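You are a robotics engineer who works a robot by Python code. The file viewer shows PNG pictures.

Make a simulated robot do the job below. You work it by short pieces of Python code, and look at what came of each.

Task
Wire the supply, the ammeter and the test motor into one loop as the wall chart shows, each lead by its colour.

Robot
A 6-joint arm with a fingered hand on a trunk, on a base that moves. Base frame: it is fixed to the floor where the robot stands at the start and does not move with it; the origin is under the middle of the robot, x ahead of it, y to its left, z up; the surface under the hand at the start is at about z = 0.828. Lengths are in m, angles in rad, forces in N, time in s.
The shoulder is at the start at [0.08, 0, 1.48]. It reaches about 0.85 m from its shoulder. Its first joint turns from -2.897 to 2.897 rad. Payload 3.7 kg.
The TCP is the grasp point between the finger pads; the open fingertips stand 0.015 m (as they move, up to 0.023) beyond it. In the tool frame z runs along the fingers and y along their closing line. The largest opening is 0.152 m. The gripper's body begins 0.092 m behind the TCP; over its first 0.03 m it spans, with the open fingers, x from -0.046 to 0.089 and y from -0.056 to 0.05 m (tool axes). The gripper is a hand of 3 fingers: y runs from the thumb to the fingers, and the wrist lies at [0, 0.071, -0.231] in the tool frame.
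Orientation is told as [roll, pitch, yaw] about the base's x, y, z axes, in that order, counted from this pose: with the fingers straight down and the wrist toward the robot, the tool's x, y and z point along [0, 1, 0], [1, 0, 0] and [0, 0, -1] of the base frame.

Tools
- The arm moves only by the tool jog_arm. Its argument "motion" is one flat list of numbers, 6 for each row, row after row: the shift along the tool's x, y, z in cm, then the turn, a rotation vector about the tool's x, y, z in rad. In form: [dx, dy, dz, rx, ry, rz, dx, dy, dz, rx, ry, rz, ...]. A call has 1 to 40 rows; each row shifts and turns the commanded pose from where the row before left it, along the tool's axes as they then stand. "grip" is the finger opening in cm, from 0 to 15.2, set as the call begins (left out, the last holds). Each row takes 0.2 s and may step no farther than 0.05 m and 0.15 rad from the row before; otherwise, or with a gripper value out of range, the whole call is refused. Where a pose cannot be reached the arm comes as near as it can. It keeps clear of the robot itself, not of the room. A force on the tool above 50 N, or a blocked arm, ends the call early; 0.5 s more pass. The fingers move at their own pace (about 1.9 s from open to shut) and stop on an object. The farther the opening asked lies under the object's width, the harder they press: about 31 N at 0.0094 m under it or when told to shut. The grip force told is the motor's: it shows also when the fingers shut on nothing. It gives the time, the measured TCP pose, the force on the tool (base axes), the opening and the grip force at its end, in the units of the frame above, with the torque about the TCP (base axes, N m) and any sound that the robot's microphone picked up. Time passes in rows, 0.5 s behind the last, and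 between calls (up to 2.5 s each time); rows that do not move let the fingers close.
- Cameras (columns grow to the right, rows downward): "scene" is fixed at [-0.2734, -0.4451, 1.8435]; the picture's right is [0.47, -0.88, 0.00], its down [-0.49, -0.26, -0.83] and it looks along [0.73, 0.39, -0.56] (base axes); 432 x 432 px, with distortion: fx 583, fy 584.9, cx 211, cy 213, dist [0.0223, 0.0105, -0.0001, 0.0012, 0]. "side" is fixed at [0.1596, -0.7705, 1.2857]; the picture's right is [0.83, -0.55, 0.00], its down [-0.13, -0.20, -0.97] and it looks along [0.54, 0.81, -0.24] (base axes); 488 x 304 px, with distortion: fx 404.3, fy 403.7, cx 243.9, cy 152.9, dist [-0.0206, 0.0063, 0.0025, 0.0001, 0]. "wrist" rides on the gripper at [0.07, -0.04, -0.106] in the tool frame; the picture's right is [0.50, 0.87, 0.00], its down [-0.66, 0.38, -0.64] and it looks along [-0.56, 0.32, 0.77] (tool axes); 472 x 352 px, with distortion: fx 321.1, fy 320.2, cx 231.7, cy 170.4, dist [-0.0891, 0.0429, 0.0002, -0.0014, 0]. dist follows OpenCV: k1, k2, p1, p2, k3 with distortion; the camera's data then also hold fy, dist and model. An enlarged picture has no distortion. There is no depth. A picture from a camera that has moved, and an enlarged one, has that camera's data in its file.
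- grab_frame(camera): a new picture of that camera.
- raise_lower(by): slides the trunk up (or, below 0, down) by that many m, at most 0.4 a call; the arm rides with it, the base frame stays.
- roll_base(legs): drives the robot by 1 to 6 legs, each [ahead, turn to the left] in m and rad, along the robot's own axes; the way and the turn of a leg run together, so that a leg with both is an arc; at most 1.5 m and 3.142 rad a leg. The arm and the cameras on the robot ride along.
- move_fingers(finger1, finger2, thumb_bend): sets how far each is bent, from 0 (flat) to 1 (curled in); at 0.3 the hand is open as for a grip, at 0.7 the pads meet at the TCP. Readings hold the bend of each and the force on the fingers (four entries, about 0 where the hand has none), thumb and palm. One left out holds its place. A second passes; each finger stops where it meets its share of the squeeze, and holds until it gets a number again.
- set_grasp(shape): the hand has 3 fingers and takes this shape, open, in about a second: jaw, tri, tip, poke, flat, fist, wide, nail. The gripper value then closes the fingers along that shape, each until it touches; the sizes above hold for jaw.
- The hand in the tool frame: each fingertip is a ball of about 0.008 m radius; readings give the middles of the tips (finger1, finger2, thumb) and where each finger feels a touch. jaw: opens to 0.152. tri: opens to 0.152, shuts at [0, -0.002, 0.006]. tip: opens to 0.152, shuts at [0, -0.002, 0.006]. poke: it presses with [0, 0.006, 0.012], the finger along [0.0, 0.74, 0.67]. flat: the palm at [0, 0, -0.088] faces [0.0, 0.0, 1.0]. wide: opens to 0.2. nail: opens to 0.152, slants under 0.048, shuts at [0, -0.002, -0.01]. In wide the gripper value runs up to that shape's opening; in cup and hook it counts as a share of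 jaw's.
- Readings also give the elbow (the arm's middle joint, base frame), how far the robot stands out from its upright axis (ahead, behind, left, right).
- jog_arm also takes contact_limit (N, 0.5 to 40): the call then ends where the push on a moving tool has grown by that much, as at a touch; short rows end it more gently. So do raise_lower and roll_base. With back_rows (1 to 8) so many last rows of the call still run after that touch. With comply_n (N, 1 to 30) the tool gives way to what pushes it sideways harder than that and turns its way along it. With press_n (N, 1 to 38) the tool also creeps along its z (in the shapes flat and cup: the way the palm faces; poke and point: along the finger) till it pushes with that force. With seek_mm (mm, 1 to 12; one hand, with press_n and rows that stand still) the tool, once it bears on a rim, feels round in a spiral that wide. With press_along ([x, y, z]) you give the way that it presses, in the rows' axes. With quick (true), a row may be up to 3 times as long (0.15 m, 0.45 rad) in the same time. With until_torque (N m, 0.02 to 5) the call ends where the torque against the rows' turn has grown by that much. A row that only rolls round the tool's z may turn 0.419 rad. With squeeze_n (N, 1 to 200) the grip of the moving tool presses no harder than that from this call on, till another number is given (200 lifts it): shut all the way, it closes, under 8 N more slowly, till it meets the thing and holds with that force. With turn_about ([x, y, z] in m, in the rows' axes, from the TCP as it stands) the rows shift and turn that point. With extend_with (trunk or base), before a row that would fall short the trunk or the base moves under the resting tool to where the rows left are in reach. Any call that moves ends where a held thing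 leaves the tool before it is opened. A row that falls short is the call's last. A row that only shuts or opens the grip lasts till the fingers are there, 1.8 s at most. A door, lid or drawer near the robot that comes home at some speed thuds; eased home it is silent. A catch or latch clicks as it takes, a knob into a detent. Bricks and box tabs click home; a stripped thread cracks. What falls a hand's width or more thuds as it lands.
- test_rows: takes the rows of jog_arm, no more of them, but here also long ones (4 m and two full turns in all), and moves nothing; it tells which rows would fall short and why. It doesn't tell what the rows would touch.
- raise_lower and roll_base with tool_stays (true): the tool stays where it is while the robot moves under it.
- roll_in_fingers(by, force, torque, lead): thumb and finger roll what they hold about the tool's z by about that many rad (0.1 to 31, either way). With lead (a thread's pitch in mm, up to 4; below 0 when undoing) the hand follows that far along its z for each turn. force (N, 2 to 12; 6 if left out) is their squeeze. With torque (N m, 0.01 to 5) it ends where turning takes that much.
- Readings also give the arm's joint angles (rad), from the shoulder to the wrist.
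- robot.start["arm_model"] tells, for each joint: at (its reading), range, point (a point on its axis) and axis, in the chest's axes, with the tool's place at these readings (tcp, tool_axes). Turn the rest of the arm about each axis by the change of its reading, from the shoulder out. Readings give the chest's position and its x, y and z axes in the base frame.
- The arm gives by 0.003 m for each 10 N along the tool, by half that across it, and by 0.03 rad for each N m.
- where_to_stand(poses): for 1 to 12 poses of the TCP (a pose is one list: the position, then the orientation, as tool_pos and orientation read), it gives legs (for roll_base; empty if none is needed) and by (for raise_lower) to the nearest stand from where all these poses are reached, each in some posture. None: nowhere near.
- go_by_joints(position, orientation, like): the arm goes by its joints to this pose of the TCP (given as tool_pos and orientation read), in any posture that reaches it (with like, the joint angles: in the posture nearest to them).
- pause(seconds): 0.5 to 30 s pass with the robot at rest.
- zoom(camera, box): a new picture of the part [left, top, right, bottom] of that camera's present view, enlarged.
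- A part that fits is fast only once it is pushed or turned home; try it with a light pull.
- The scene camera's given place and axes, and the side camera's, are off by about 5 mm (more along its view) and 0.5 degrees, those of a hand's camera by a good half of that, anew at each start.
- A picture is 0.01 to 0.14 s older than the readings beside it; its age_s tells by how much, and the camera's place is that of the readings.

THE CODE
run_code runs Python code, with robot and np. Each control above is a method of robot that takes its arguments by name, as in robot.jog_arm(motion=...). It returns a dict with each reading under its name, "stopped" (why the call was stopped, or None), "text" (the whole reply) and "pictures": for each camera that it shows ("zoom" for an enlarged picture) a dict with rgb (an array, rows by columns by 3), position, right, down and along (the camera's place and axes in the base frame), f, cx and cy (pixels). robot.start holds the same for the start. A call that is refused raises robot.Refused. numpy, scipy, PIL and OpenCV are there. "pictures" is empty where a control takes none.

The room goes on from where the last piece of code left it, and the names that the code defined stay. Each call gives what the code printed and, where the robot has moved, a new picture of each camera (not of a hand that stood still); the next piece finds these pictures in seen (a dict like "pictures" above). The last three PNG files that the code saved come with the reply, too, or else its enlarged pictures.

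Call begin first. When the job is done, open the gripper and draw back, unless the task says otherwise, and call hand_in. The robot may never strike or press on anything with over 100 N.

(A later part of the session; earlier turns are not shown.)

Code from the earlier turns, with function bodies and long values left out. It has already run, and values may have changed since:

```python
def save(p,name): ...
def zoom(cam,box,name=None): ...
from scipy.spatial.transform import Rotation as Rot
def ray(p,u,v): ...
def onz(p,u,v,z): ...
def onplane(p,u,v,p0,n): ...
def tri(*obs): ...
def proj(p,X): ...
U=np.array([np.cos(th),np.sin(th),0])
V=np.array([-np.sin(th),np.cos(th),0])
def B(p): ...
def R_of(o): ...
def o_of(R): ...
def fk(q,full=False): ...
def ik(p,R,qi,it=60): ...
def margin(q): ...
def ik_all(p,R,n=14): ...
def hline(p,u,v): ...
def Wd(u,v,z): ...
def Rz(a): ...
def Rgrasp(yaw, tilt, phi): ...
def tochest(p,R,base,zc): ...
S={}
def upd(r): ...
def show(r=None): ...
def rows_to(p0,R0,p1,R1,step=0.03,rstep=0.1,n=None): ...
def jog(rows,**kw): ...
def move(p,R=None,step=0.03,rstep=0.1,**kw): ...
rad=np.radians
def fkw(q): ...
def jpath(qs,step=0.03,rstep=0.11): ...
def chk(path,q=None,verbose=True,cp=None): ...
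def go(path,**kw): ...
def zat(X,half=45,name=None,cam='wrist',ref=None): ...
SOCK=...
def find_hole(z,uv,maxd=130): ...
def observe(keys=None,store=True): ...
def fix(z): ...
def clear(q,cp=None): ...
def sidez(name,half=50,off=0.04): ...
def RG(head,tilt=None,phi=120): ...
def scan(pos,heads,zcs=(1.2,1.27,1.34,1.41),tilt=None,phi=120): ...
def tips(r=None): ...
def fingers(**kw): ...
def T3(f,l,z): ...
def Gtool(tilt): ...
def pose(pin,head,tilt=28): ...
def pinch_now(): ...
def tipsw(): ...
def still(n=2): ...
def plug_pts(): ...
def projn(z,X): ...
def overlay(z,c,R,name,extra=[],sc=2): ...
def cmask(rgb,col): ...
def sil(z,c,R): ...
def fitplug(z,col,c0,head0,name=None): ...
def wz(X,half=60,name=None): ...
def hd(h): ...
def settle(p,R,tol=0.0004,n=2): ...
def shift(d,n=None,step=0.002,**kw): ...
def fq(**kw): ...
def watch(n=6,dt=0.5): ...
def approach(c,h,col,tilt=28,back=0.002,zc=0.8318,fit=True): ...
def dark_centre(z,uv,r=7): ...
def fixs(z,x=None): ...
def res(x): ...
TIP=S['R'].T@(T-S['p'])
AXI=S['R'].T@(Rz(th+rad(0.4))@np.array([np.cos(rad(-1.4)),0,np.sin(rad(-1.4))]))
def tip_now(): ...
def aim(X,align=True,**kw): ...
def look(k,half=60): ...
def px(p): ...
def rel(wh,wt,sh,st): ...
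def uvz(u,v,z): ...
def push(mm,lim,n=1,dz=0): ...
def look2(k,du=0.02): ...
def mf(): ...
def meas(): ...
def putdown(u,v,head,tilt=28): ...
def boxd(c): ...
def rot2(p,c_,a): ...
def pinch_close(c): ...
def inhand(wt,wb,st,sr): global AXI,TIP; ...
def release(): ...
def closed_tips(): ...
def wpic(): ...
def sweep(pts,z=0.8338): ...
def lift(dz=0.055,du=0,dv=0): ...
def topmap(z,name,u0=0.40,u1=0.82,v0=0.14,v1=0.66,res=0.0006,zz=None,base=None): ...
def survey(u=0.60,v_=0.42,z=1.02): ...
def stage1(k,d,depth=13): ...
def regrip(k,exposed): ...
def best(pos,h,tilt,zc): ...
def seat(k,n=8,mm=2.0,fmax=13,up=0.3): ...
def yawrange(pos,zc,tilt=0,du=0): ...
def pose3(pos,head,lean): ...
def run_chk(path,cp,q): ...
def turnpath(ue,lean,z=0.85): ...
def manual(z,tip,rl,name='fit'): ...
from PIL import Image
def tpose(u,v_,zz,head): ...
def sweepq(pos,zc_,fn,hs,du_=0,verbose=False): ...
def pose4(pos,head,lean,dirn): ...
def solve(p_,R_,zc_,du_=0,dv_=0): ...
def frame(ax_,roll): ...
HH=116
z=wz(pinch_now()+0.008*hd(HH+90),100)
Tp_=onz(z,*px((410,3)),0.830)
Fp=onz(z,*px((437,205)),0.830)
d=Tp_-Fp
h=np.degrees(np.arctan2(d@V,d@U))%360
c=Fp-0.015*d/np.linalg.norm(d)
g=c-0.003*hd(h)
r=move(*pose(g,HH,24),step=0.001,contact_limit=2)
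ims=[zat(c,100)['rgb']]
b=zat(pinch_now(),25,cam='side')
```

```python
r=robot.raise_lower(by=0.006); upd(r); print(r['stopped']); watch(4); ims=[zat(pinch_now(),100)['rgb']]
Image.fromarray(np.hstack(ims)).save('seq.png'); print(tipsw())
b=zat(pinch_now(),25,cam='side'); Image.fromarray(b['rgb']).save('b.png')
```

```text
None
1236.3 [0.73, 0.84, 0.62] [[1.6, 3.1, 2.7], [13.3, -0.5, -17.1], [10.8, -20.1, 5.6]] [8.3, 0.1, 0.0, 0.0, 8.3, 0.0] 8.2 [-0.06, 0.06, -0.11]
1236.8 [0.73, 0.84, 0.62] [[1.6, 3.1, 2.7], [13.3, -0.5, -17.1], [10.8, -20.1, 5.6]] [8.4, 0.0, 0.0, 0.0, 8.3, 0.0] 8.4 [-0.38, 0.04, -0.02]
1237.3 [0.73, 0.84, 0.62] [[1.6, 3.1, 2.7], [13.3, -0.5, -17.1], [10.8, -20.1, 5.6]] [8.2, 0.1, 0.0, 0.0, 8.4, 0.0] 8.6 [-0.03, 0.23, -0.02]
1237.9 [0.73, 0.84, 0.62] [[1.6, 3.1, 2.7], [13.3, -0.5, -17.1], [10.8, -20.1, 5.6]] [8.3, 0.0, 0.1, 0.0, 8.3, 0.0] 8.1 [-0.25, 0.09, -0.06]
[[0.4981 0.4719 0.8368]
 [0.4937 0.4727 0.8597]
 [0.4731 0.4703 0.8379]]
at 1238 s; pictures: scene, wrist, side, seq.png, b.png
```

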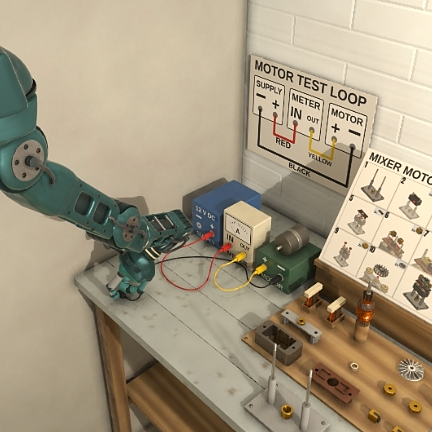

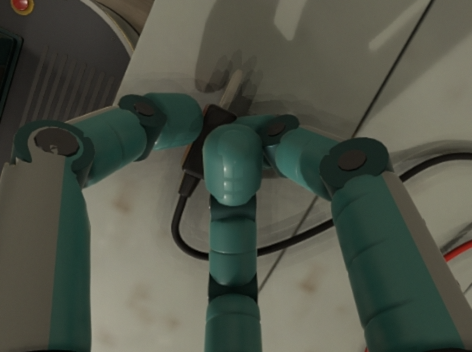

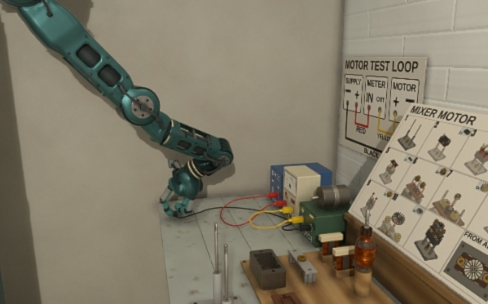

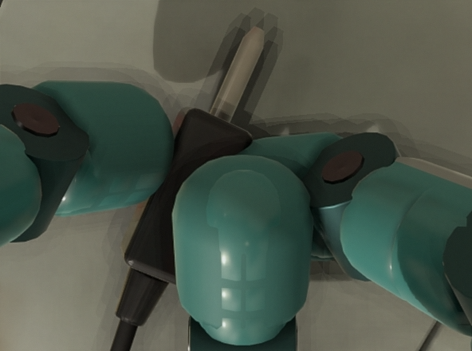

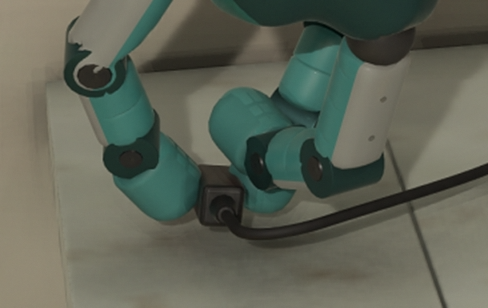

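```python
def held():
    f=S['r']['finger forces']; return f[0]>3 and f[4]>3
for (u_,v_,z_,h_) in [(0.497,0.487,0.842,98),(0.51,0.505,0.846,75),(0.53,0.525,0.852,50),(0.56,0.54,0.858,28)]:
    go([pose(Wd(u_,v_,z_),h_,24)],step=0.005,rstep=0.04); watch(1)
    if not held(): print('lost'); break
b=zat(Wd(0.60,0.52,0.83),55,cam='side'); Image.fromarray(b['rgb']).save('b.png')
```

```text
ok margin 0.07 wall 0.092 cam top 0.069 palm sing 1.90 q [-0.26  0.39  0.    0.95  0.79 -1.9   0.55]
uvz [0.4976 0.4772 0.8438] o [0.362, 0.206, -0.686] F [-0.9, -0.6, -0.8] mean None grip 0.0097 8.7 q [-0.262, 0.394, 0.0, 0.93, 0.782, -1.902, 0.548]
1240.2 [0.73, 0.84, 0.62] [[1.6, 3.1, 2.7], [13.3, -0.5, -17.1], [10.8, -20.1, 5.6]] [8.2, 0.1, 0.0, 0.0, 8.3, 0.0] 8.3 [-0.13, 0.78, -0.02]
ok margin 0.14 wall 0.074 cam top 0.074 palm sing 1.65 q [-0.29  0.22  0.    1.21  0.94 -1.65  0.91]
uvz [0.5083 0.4962 0.8458] o [0.371, 0.205, -1.086] F [-0.7, -0.2, 0.5] mean None grip 0.0097 8.3 q [-0.283, 0.232, 0.0, 1.194, 0.942, -1.646, 0.895]
1243.2 [0.73, 0.84, 0.62] [[1.6, 3.1, 2.7], [13.3, -0.5, -17.1], [10.8, -20.1, 5.6]] [8.2, 0.1, 0.0, 0.0, 8.3, 0.1] 8.8 [-0.03, -0.15, -0.05]
ok margin 0.42 wall 0.059 cam top 0.077 palm sing 1.24 q [-0.39  0.11  0.    1.39  0.95 -1.24  1.27]
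uvz [0.523  0.5171 0.8552] o [0.37, 0.206, -1.53] F [-0.5, 0.4, 0.1] mean None grip 0.0097 8.7 q [-0.387, 0.11, 0.0, 1.393, 0.955, -1.243, 1.274]
1246.5 [0.73, 0.84, 0.62] [[1.6, 3.1, 2.7], [13.3, -0.5, -17.1], [10.8, -20.1, 5.6]] [8.5, 0.0, 0.0, 0.1, 8.3, 0.0] 8.4 [-0.03, -0.1, -0.21]
ok margin 0.84 wall 0.051 cam top 0.086 palm sing 0.85 q [-0.53  0.11  0.    1.42  0.78 -0.85  1.68]
uvz [0.5527 0.5344 0.8604] o [0.369, 0.201, -1.906] F [-0.5, -0.1, -0.7] mean None grip 0.0097 7.5 q [-0.525, 0.11, 0.0, 1.412, 0.778, -0.86, 1.676]
1249.5 [0.73, 0.84, 0.62] [[1.6, 3.1, 2.7], [13.3, -0.5, -17.1], [10.8, -20.1, 5.6]] [8.4, 0.1, 0.0, 0.0, 8.4, 0.0] 8.1 [-0.27, 0.08, -0.25]
at 1249 s; pictures: scene, wrist, side, b.png
```

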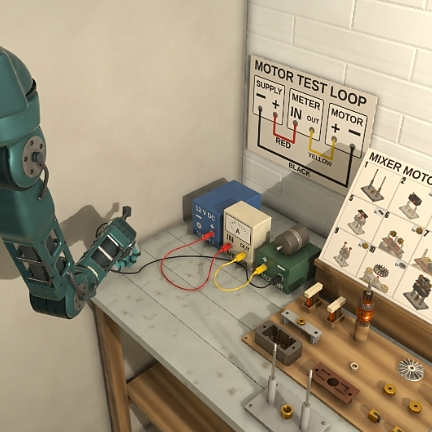

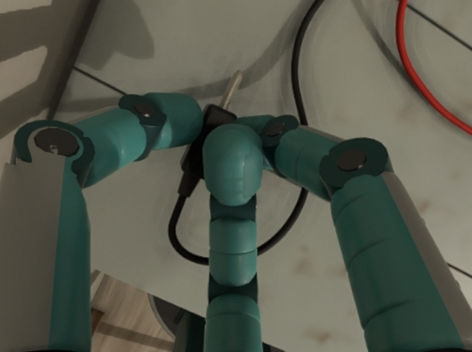

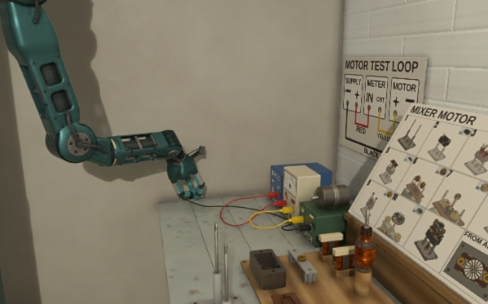

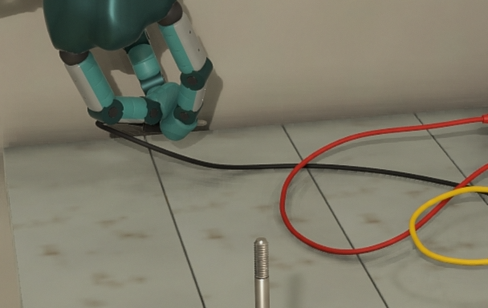

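```python
go([pose(Wd(0.62,0.54,0.865),26,24)],step=0.006,rstep=0.04); watch(1)
r=robot.raise_lower(by=1.33-S['cp'][2],tool_stays=True); upd(r); show(); watch(1)
print(chk([pose(Wd(0.73,0.524,0.870),26,24),pose(Wd(0.79,0.521,0.868),26,24),pose(Wd(0.77,0.528,0.866),0,28)]))
if held():
    go([pose(Wd(0.68,0.535,0.869),26,24),pose(Wd(0.73,0.524,0.870),26,24)],step=0.006,rstep=0.04); watch(2); meas()
```

```text
ok margin 1.15 wall 0.050 palm top 0.093 palm sing 0.85 q [-0.47  0.27  0.    1.22  0.81 -0.85  1.62]
uvz [0.6102 0.536  0.8658] o [0.371, 0.203, -1.941] F [0.2, -0.4, -0.2] mean None grip 0.0097 8.6 q [-0.463, 0.265, 0.0, 1.22, 0.817, -0.853, 1.613]
1252.4 [0.73, 0.84, 0.62] [[1.6, 3.1, 2.7], [13.3, -0.5, -17.1], [10.8, -20.1, 5.6]] [8.4, 0.0, 0.0, 0.0, 8.4, 0.0] 8.3 [0.13, -0.04, -0.26]
uvz [0.6102 0.5365 0.8659] o [0.371, 0.201, -1.941] F [-0.3, 0.6, 0.6] mean None grip 0.0097 8.4 q [-0.463, 0.264, 0.0, 1.639, 0.641, -1.168, 1.939]
1255.1 [0.73, 0.84, 0.62] [[1.6, 3.1, 2.7], [13.3, -0.5, -17.1], [10.8, -20.1, 5.6]] [8.5, 0.2, 0.0, 0.0, 8.6, 0.0] 8.5 [-0.15, 0.29, -0.22]
ok margin 0.58 wall 0.023 palm-box top 0.093 palm sing 0.67 q [-0.45  0.61  0.    1.03  0.36 -0.67  2.22]
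(np.True_, array([-0.4502,  0.6072,  0.    ,  1.0307,  0.3612, -0.668 ,  2.2162]))
ok margin 0.84 wall 0.052 palm top 0.098 palm sing 1.11 q [-0.33  0.57  0.    1.15  0.77 -1.11  1.7 ]
uvz [0.7214 0.519  0.8717] o [0.368, 0.204, -1.941] F [0.3, -0.1, 0.4] mean None grip 0.0097 8.5 q [-0.326, 0.571, 0.0, 1.154, 0.773, -1.119, 1.702]
1260.4 [0.73, 0.84, 0.62] [[1.6, 3.1, 2.7], [13.3, -0.5, -17.1], [10.8, -20.1, 5.6]] [8.7, 0.0, 0.0, 0.0, 8.6, 0.0] 8.7 [0.1, -0.15, -0.6]
1260.9 [0.73, 0.84, 0.62] [[1.6, 3.1, 2.7], [13.3, -0.5, -17.1], [10.8, -20.1, 5.6]] [8.6, 0.0, 0.1, 0.1, 8.6, 0.1] 9.0 [0.05, 0.0, -0.12]
at 1261 s; pictures: scene, wrist, side, mw.png, ms.png
```

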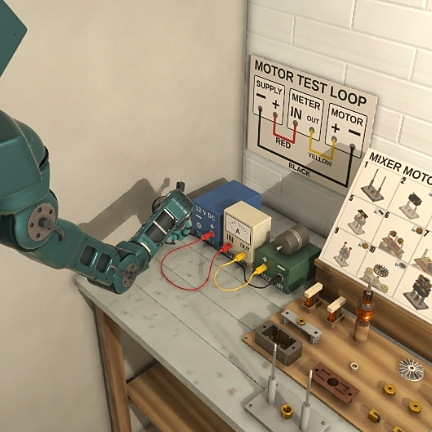

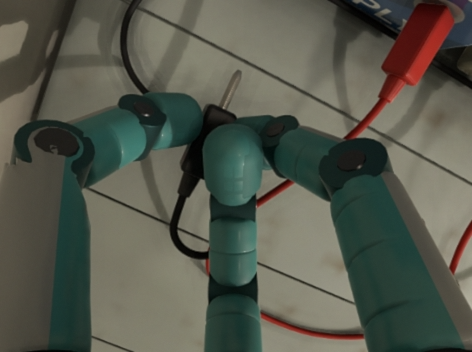

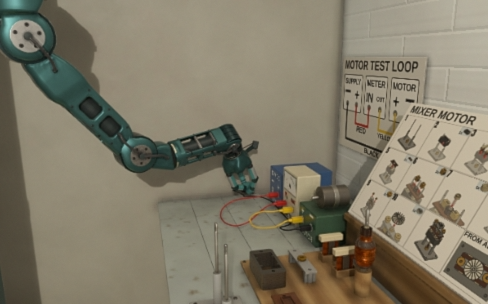

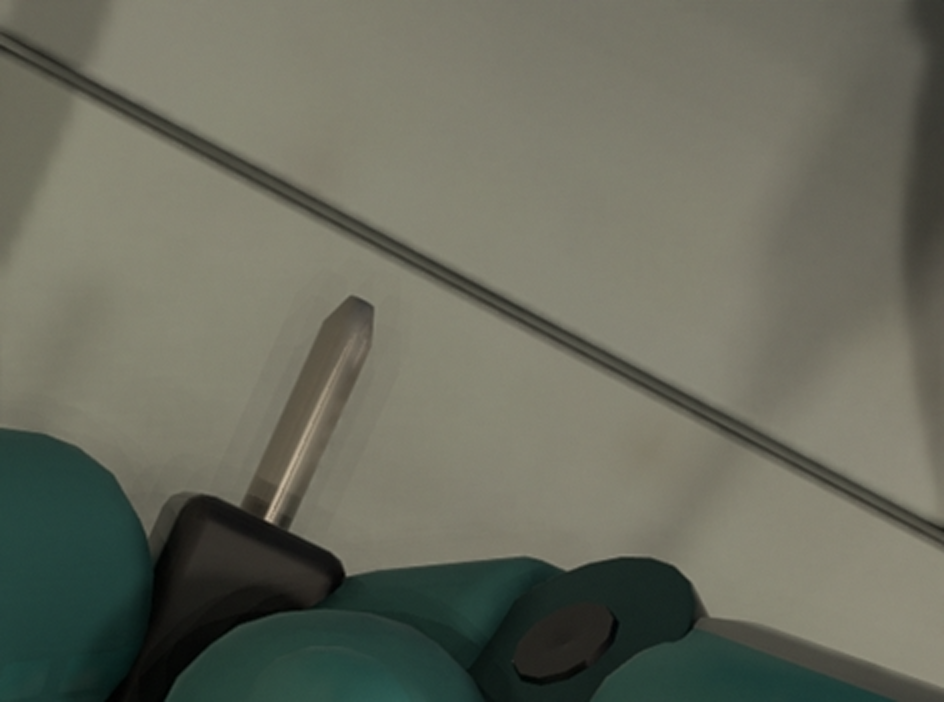

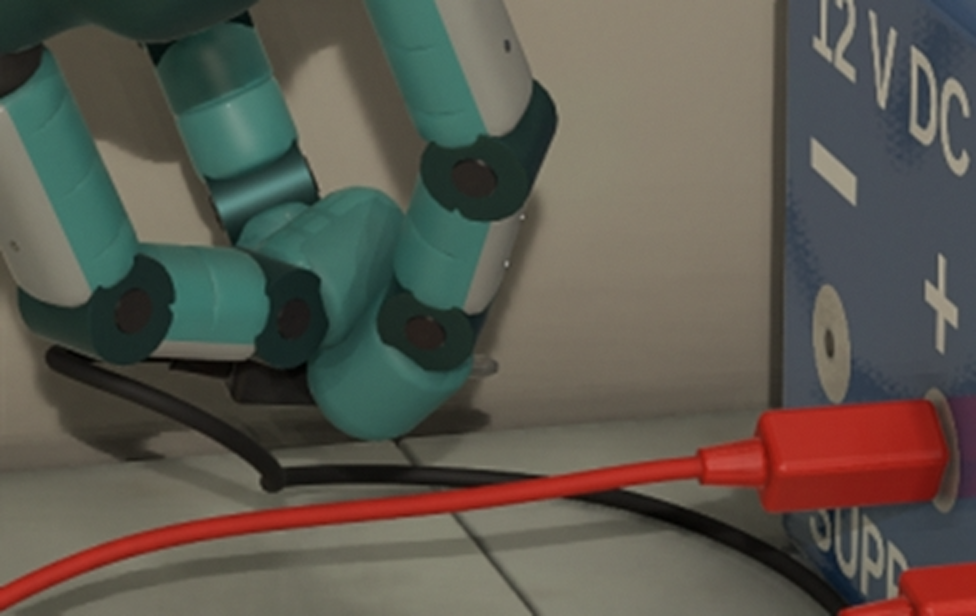

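```python
inhand((361,300),(266,521),(497,367),(172,352))
R_=S['R']; a_=R_@AXI; R_=Rot.from_rotvec(np.cross(a_,U)).as_matrix()@R_
print(chk([(SOCK['sm']-0.008*U-R_@TIP,R_),(SOCK['sm']+0.010*U-R_@TIP,R_)]))
r=aim(SOCK['sm']-0.008*U,step=0.003,rstep=0.01,contact_limit=3); print(r['stopped']); show(); watch(1); look('sm')
```

```text
tip [0.7509 0.5315 0.8641] [0.0001 0.0001] pin len 0.0170 total 0.0569 yaw 2.6 pitch -7.9 pinch [0.7301 0.5233 0.8697]
ok margin 0.77 wall 0.029 palm-box top 0.092 palm sing 0.87 q [-0.31  0.72  0.    0.81  0.87 -0.87  1.44]
(np.True_, array([-0.3109,  0.718 ,  0.    ,  0.8088,  0.8722, -0.8734,  1.4381]))
None
uvz [0.7686 0.5163 0.8699] o [0.511, 0.21, -1.96] F [0.8, -0.5, 0.4] mean None grip 0.0097 8.2 q [-0.321, 0.635, 0.0, 0.967, 0.824, -0.913, 1.517]
1265.1 [0.73, 0.84, 0.62] [[1.9, 1.9, 3.5], [13.3, -0.5, -17.1], [10.8, -20.1, 5.6]] [8.6, 0.0, 0.0, 0.0, 8.5, 0.1] 8.5 [-0.2, 0.14, -0.44]
at 1265 s; pictures: scene, wrist, side, lw.png, ls.png
```

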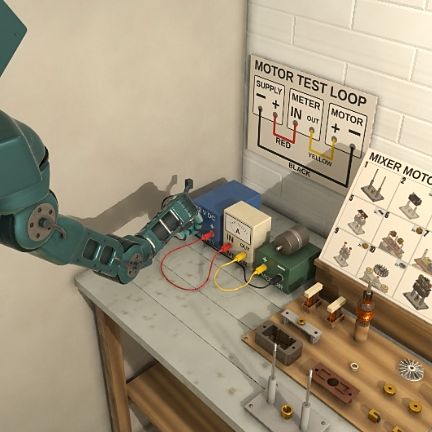

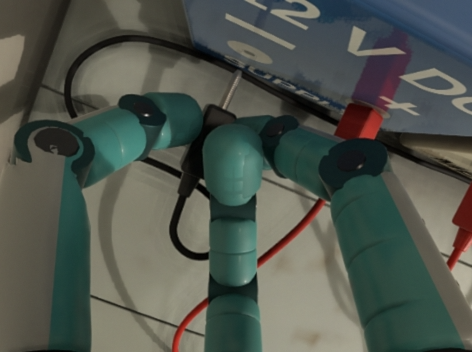

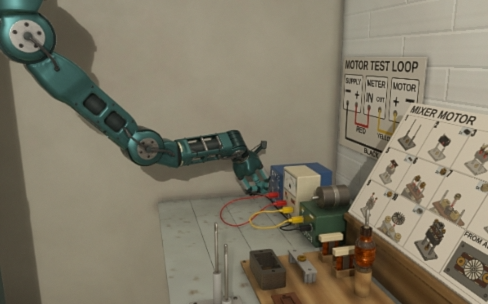

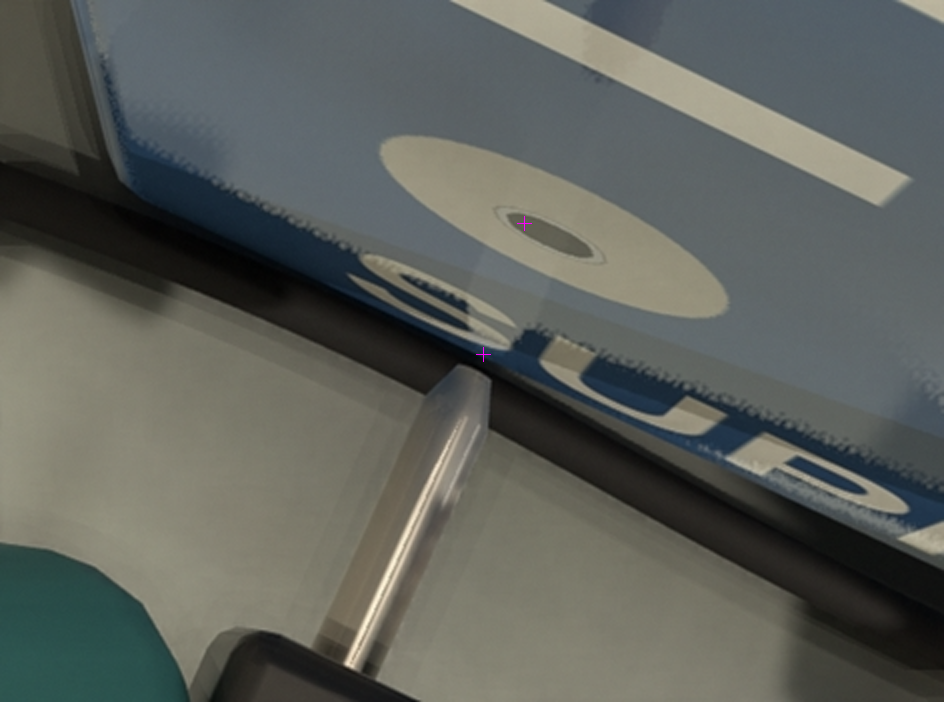

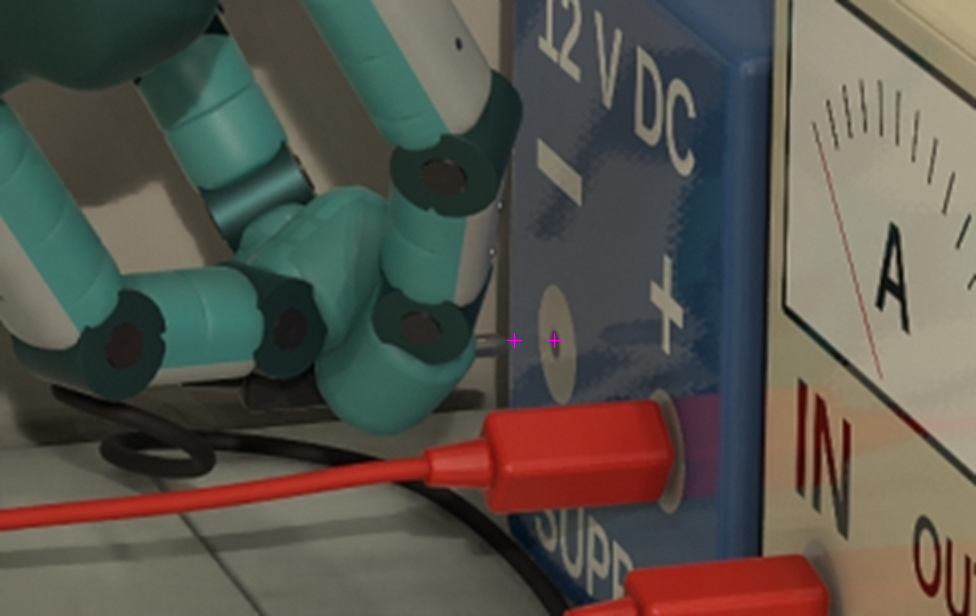

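```python
d_=rel((550,235),(474,371),(556,344),(508,345))
dd=B(d_)*1000
r=shift(uvz(dd[0]-3.5,dd[1],dd[2]),step=0.001,contact_limit=3); print(r['stopped']); mf(); look('sm',45)
```

```text
hole [0.8074 0.5268 0.8652] [0.0001 0.0001] tip [0.7993 0.5277 0.8654] [0.0001 0.0001] to go (mm) [ 8.13 -0.9  -0.16]
None
pinch [0.781  0.5206 0.8688] F [-0.1  0.2 -0.1] ff [8.6, 0.0, 0.1, 0.0, 8.6, 0.1] [[1.9, 1.9, 3.5], [10.8, -20.1, 5.6]]
at 1268 s; pictures: scene, wrist, side, lw.png, ls.png
```

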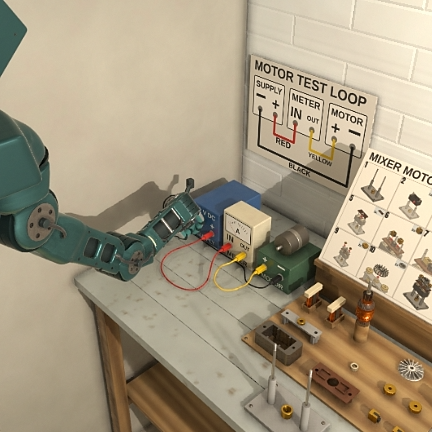

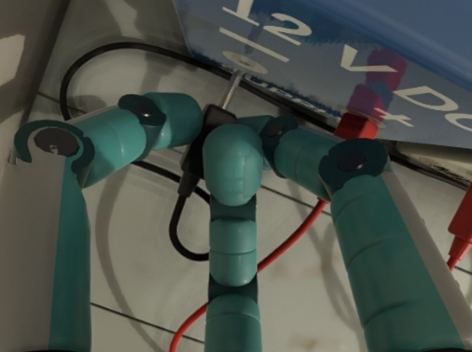

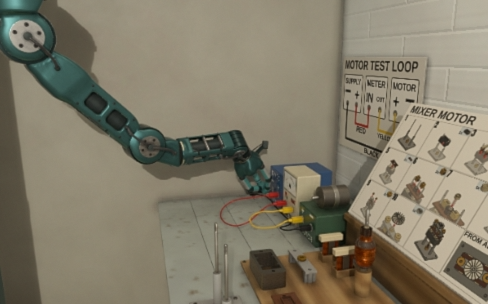

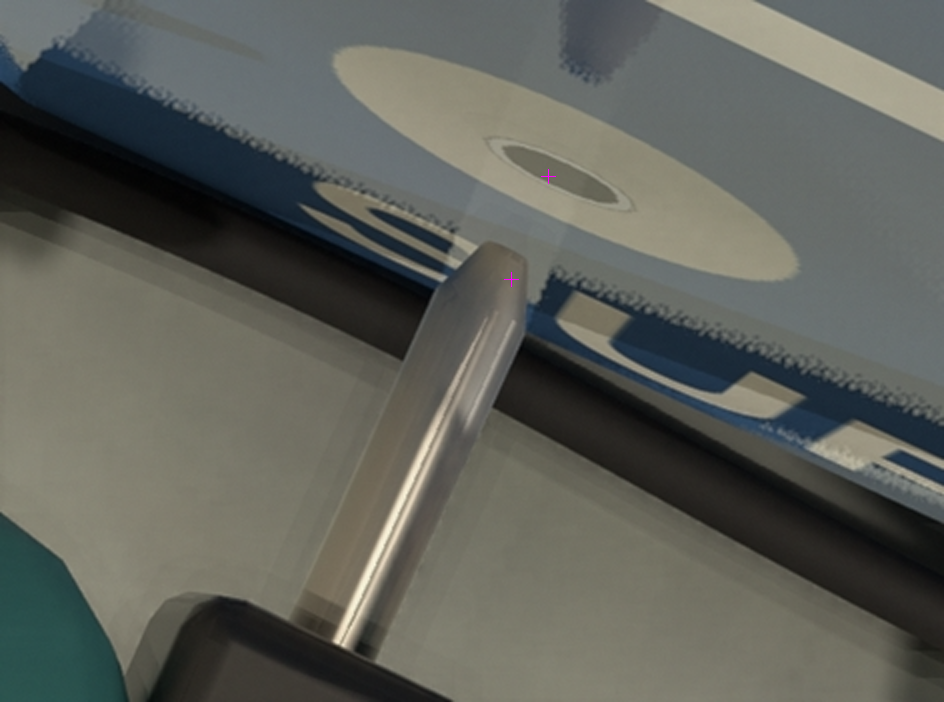

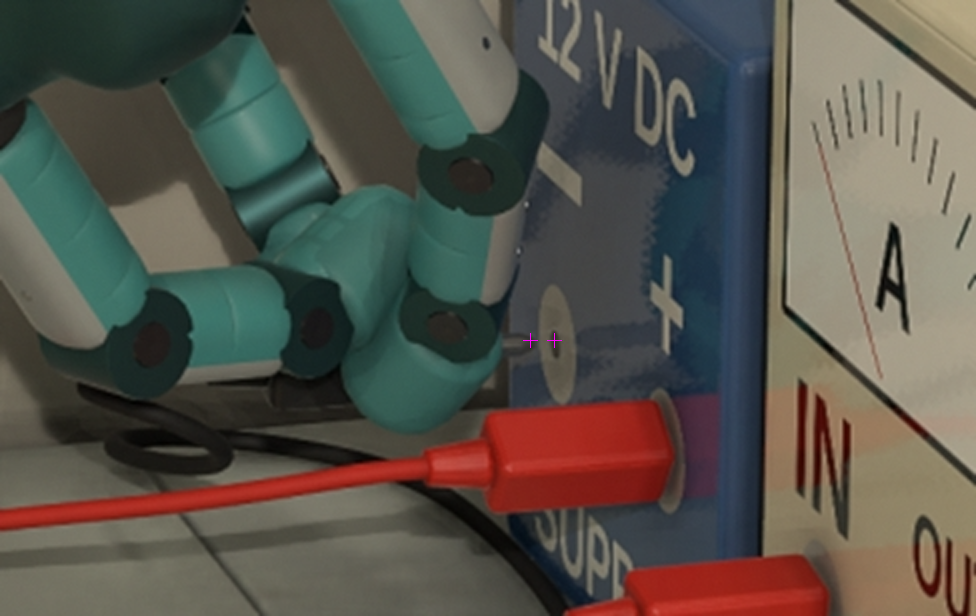

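```python
d_=rel((560,175),(507,250),(556,344),(536,343))
dd=B(d_)*1000
r=shift(uvz(1.0,dd[1],0.0),step=0.001,contact_limit=3); print(r['stopped'])
r=shift(uvz(dd[0]-1+8,0,0),step=0.0007,contact_limit=4); print(r['stopped']); F=mf(); print(B(tip_now())); look2('sm',0.012)
```

```text
hole [0.8077 0.5279 0.8649] [0.0001 0.0001] tip [0.8043 0.5286 0.865 ] [0.0001 0.0001] to go (mm) [ 3.43 -0.74 -0.18]
None
None
pinch [0.7922 0.52   0.8688] F [-2.7  0.4  0.1] ff [9.3, 0.0, 0.1, 0.0, 9.7, 0.0] [[1.0, 2.0, 2.2], [10.8, -20.1, 5.6]]
[0.8143 0.5276 0.8659]
at 1273 s; pictures: scene, wrist, side, lw.png, ls.png
```

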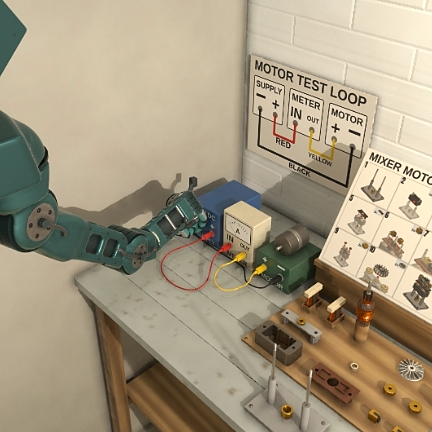

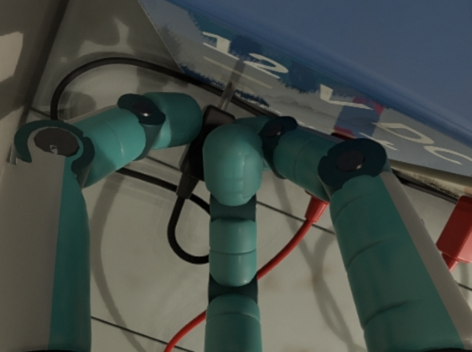

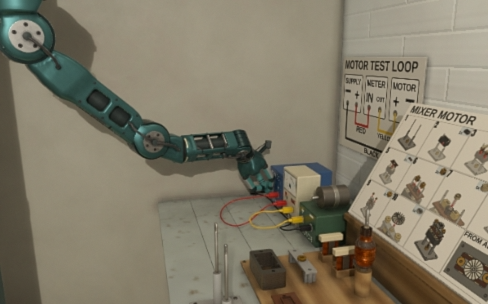

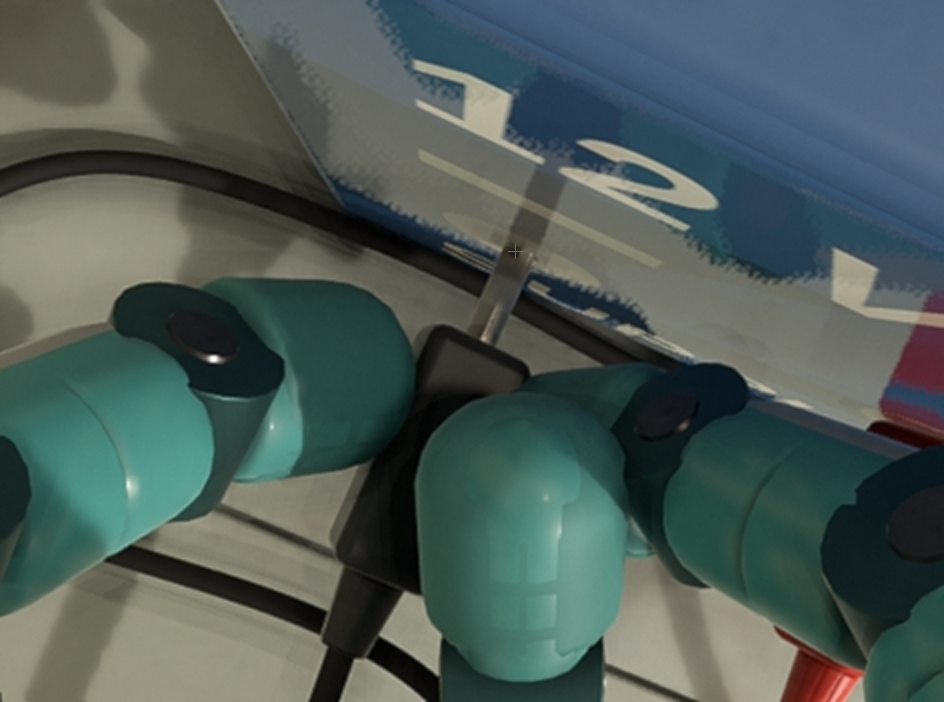

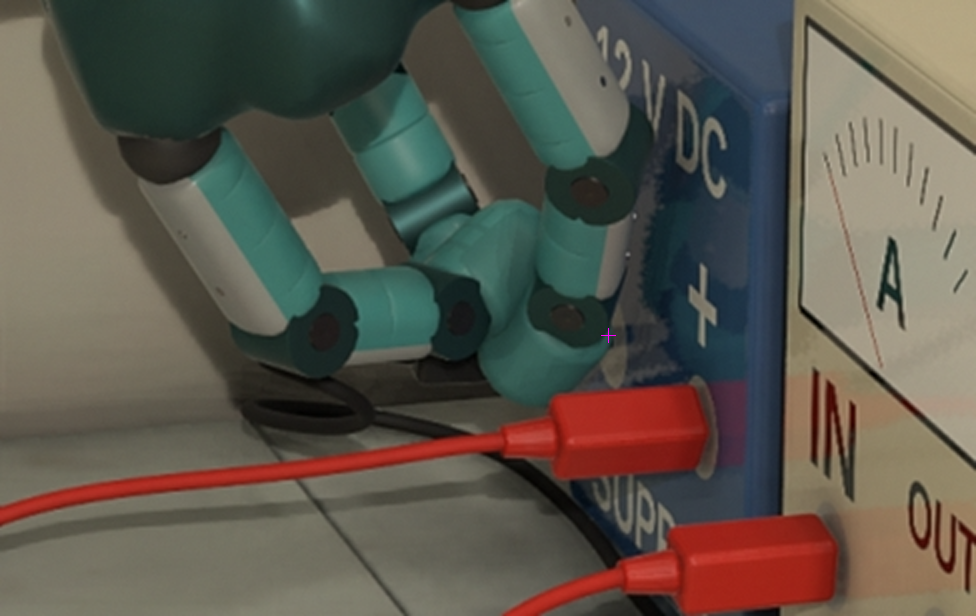

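```python
def swivel(deg):
    tw_=tipsw(); G=Wd(*(tw_[0]+tw_[2])/2); Rr=Rz(rad(deg))
    return move(G+Rr@(S['p']-G),Rr@S['R'],step=0.001,rstep=0.015,contact_limit=5)
ims=[]
for i in range(3):
    r=swivel(-4); print(r['stopped']); F=mf()
    dv_,dz_=[float(np.clip(0.35*f,-1,1)) if abs(f)>0.8 else 0 for f in F[1:]]
    r=shift(uvz(0.8 if F[0]>-4 else 0,dv_,dz_),step=0.0006,contact_limit=5); F=mf()
    ims.append(zat(SOCK['sm']-0.014*U,90)['rgb'])
    if not held(): break
Image.fromarray(np.hstack(ims)).save('seq.png'); look2('sm',0.012)
```

```text
None
pinch [0.7921 0.5198 0.8692] F [-2.1  1.8  0. ] ff [8.2, 0.1, 0.0, 0.1, 9.6, 0.0] [[1.0, 2.0, 2.2], [10.8, -20.1, 5.6]]
pinch [0.7923 0.5197 0.8691] F [-2.8  1.8  0.3] ff [8.3, 0.0, 0.0, 0.1, 10.0, 0.1] [[1.0, 2.0, 2.2], [10.8, -20.1, 5.6]]
None
pinch [0.7918 0.5201 0.87  ] F [-3.2  2.2 -0.1] ff [8.2, 0.0, 0.0, 0.1, 10.2, 0.0] [[1.0, 2.0, 2.2], [10.8, -20.1, 5.6]]
pinch [0.792  0.5204 0.87  ] F [-3.4  1.8  0.1] ff [8.7, 0.0, 0.0, 0.1, 9.9, 0.1] [[1.0, 2.0, 2.2], [10.8, -20.1, 5.6]]
None
pinch [0.7923 0.5201 0.868 ] F [-3.8  2.5 -0.4] ff [8.7, 0.0, 0.0, 0.1, 10.6, 0.0] [[1.5, 1.4, 3.0], [10.8, -20.1, 5.6]]
pinch [0.7926 0.5206 0.868 ] F [-4.2  1.2 -0.4] ff [9.2, 0.0, 0.1, 0.0, 10.2, 0.0] [[1.5, 1.4, 3.0], [10.8, -20.1, 5.6]]
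at 1285 s; pictures: scene, wrist, side, seq.png, lw.png, ls.png
```

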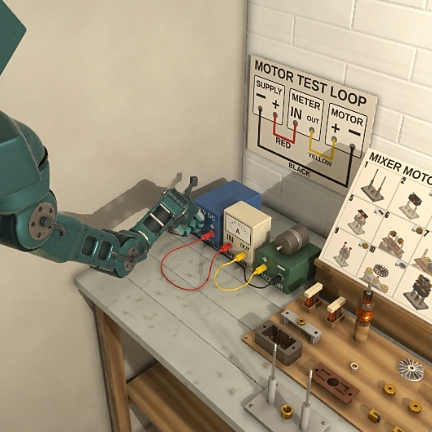

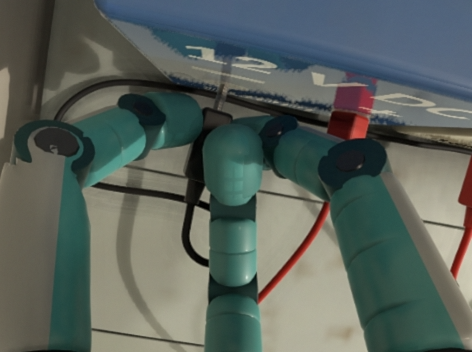

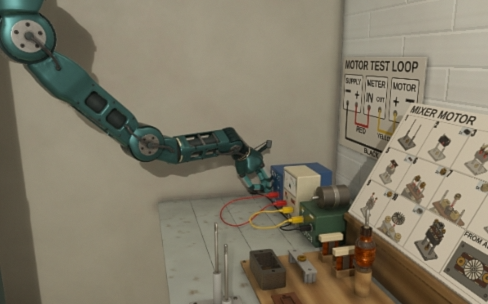

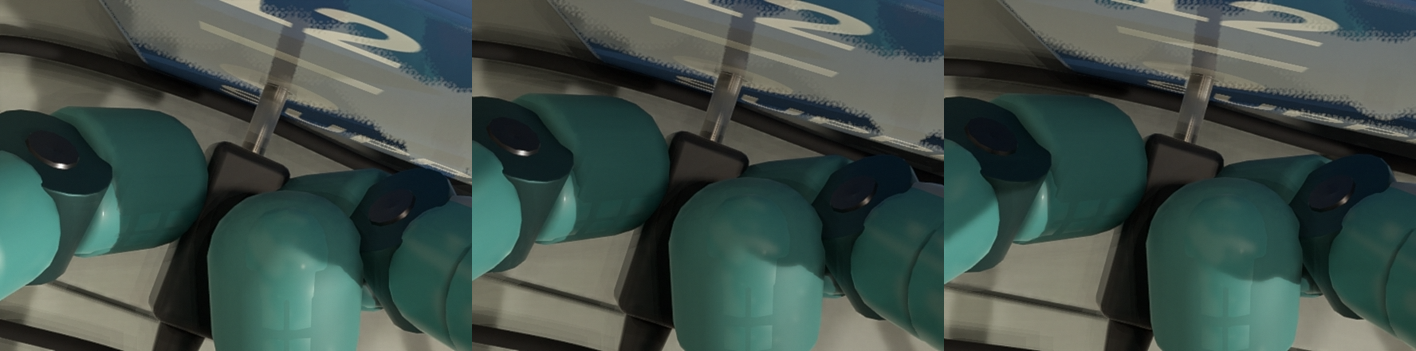

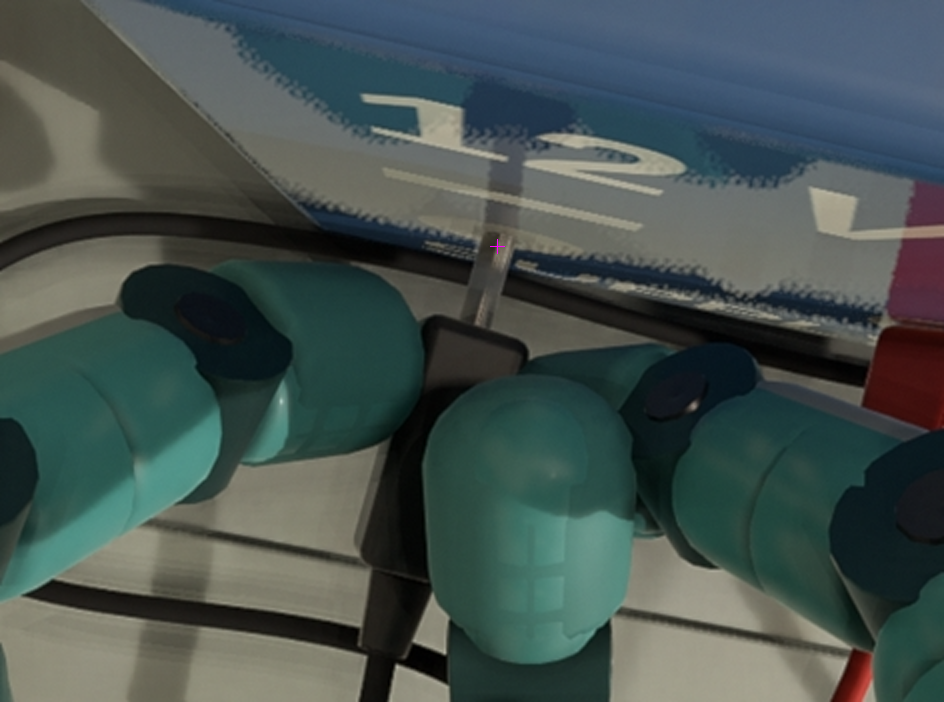

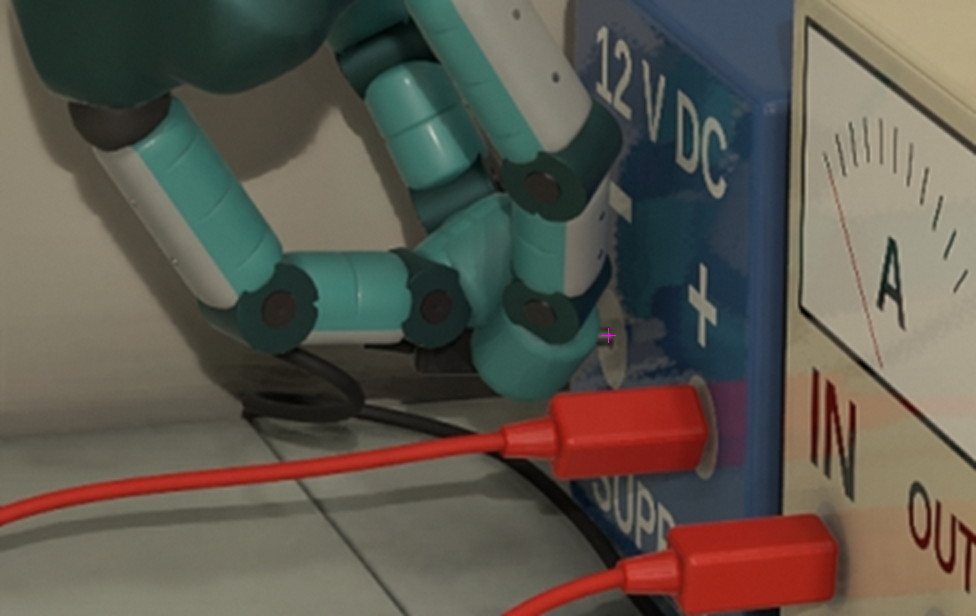

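```python
ims=[]
r=shift(uvz(0,-1.6,0.3),step=0.0006,contact_limit=5); F=mf(); ims.append(zat(SOCK['sm']-0.010*U,70)['rgb'])
for i in range(2):
    r=shift(uvz(1.6,0,0),step=0.0006,contact_limit=4); print(r['stopped']); F=mf(); ims.append(zat(SOCK['sm']-0.010*U,70)['rgb'])
    if F[0]<-6.5: break
Image.fromarray(np.hstack(ims)).save('seq.png'); look2('sm',0.012)
```

```text
pinch [0.7927 0.5202 0.8681] F [-4.6  2.3 -0. ] ff [8.9, 0.0, 0.1, 0.0, 10.7, 0.0] [[1.5, 1.4, 3.0], [10.8, -20.1, 5.6]]
STOPPED: stopped in row 3: the held thing left the tool; the commanded pose is now the measured one
stopped in row 3: the held thing left the tool; the commanded pose is now the measured one
pinch [0.7932 0.5218 0.873 ] F [-3.7  3.5  2.6] ff [3.1, 0.0, 0.1, 0.1, 7.6, 0.1] [[7.5, 12.3, 7.3], [7.2, -11.5, 5.5]]
None
pinch [0.7939 0.5223 0.8741] F [-4.4  3.1  4.1] ff [2.8, 0.1, 0.1, 0.0, 7.1, 0.0] [[6.7, 11.2, 7.2], [6.7, -11.5, 5.6]]
at 1291 s; pictures: scene, wrist, side, seq.png, lw.png, ls.png
```

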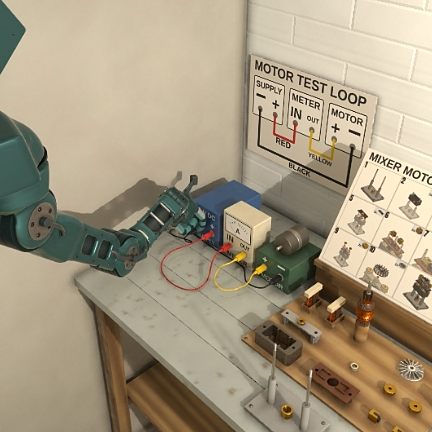

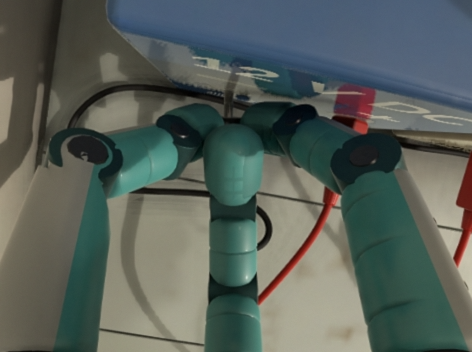

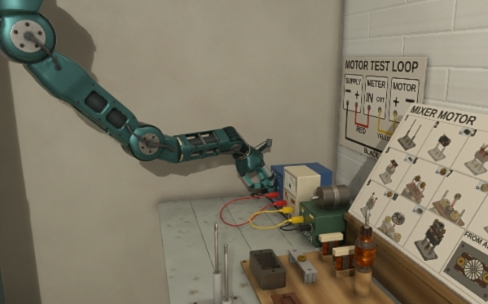

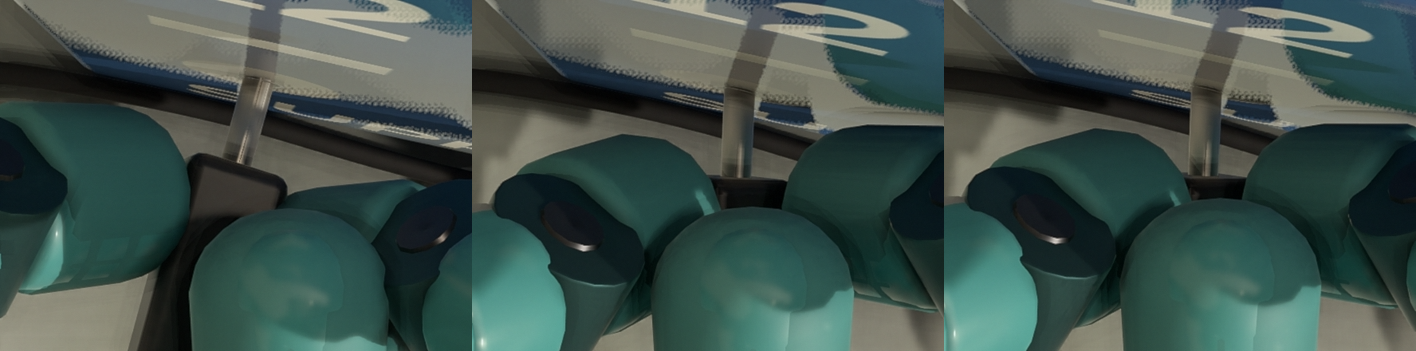

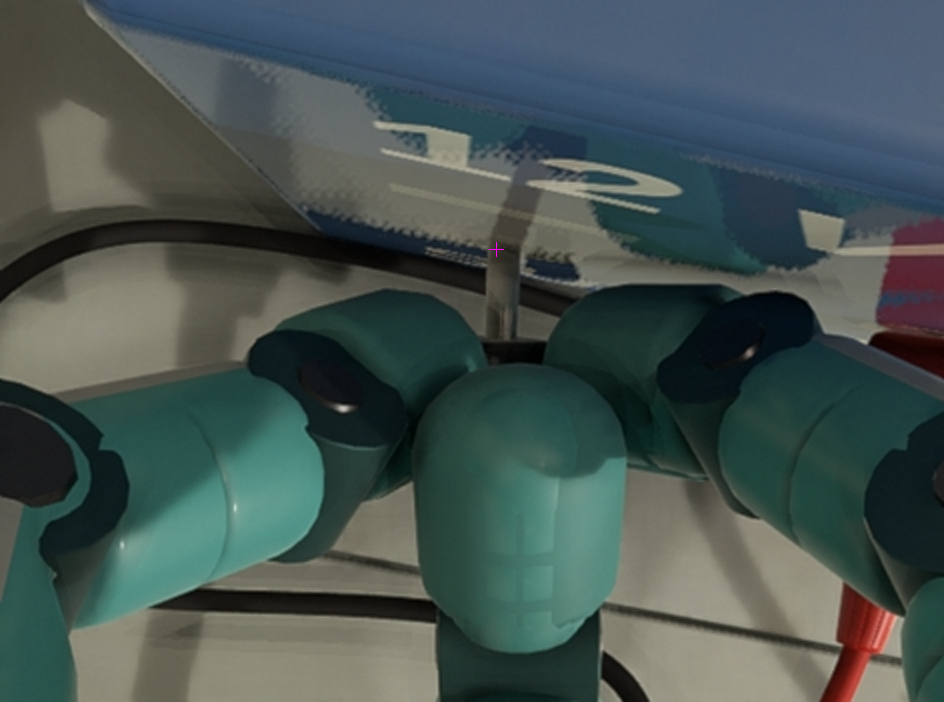

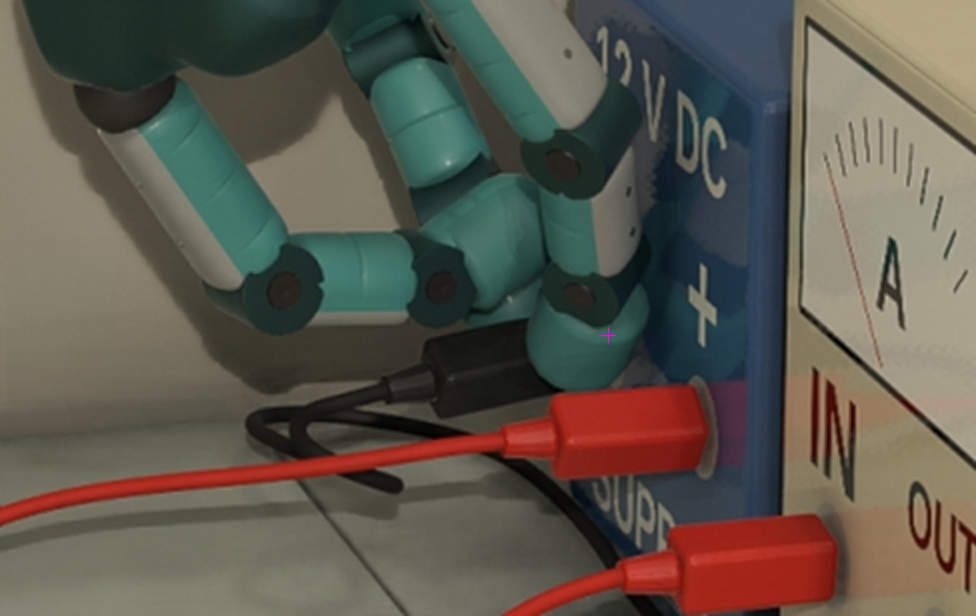

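```python
ims=[];sims=[]
def snap():
    ims.append(zat(SOCK['sm']-0.014*U,80)['rgb']); sims.append(zat(SOCK['sm']-0.02*U,22,cam='side')['rgb'])
r=shift(uvz(-0.5,1.8,0.8),step=0.0006); F=mf(); snap()
fingers(thumb_bend=0.635); F=mf(); snap()
Image.fromarray(np.hstack(ims)).save('seq.png'); Image.fromarray(np.hstack(sims)).save('b.png')
```

```text
pinch [0.7941 0.523  0.8746] F [-2.2  2.2  3.2] ff [2.3, 0.0, 0.1, 0.0, 5.0, 0.0] [[5.9, 8.6, 6.8], [5.5, -10.3, 4.5]]
{'thumb_bend': 0.635} bend [0.68, 0.84, 0.63] tips(f,l,z) [[5.7, 10.2, 6.1], [13.3, -0.5, -17.1], [11.1, -18.3, 5.1]] ff [0.4, 0.0, 0.1, 0.0, 0.5, 0.0] gf 0.7
pinch [0.7944 0.5227 0.8714] F [0.1 0.5 0.6] ff [0.3, 0.0, 0.1, 0.0, 0.6, 0.0] [[5.7, 10.2, 6.1], [9.5, -16.1, 4.1]]
at 1295 s; pictures: scene, wrist, side, seq.png, b.png
```

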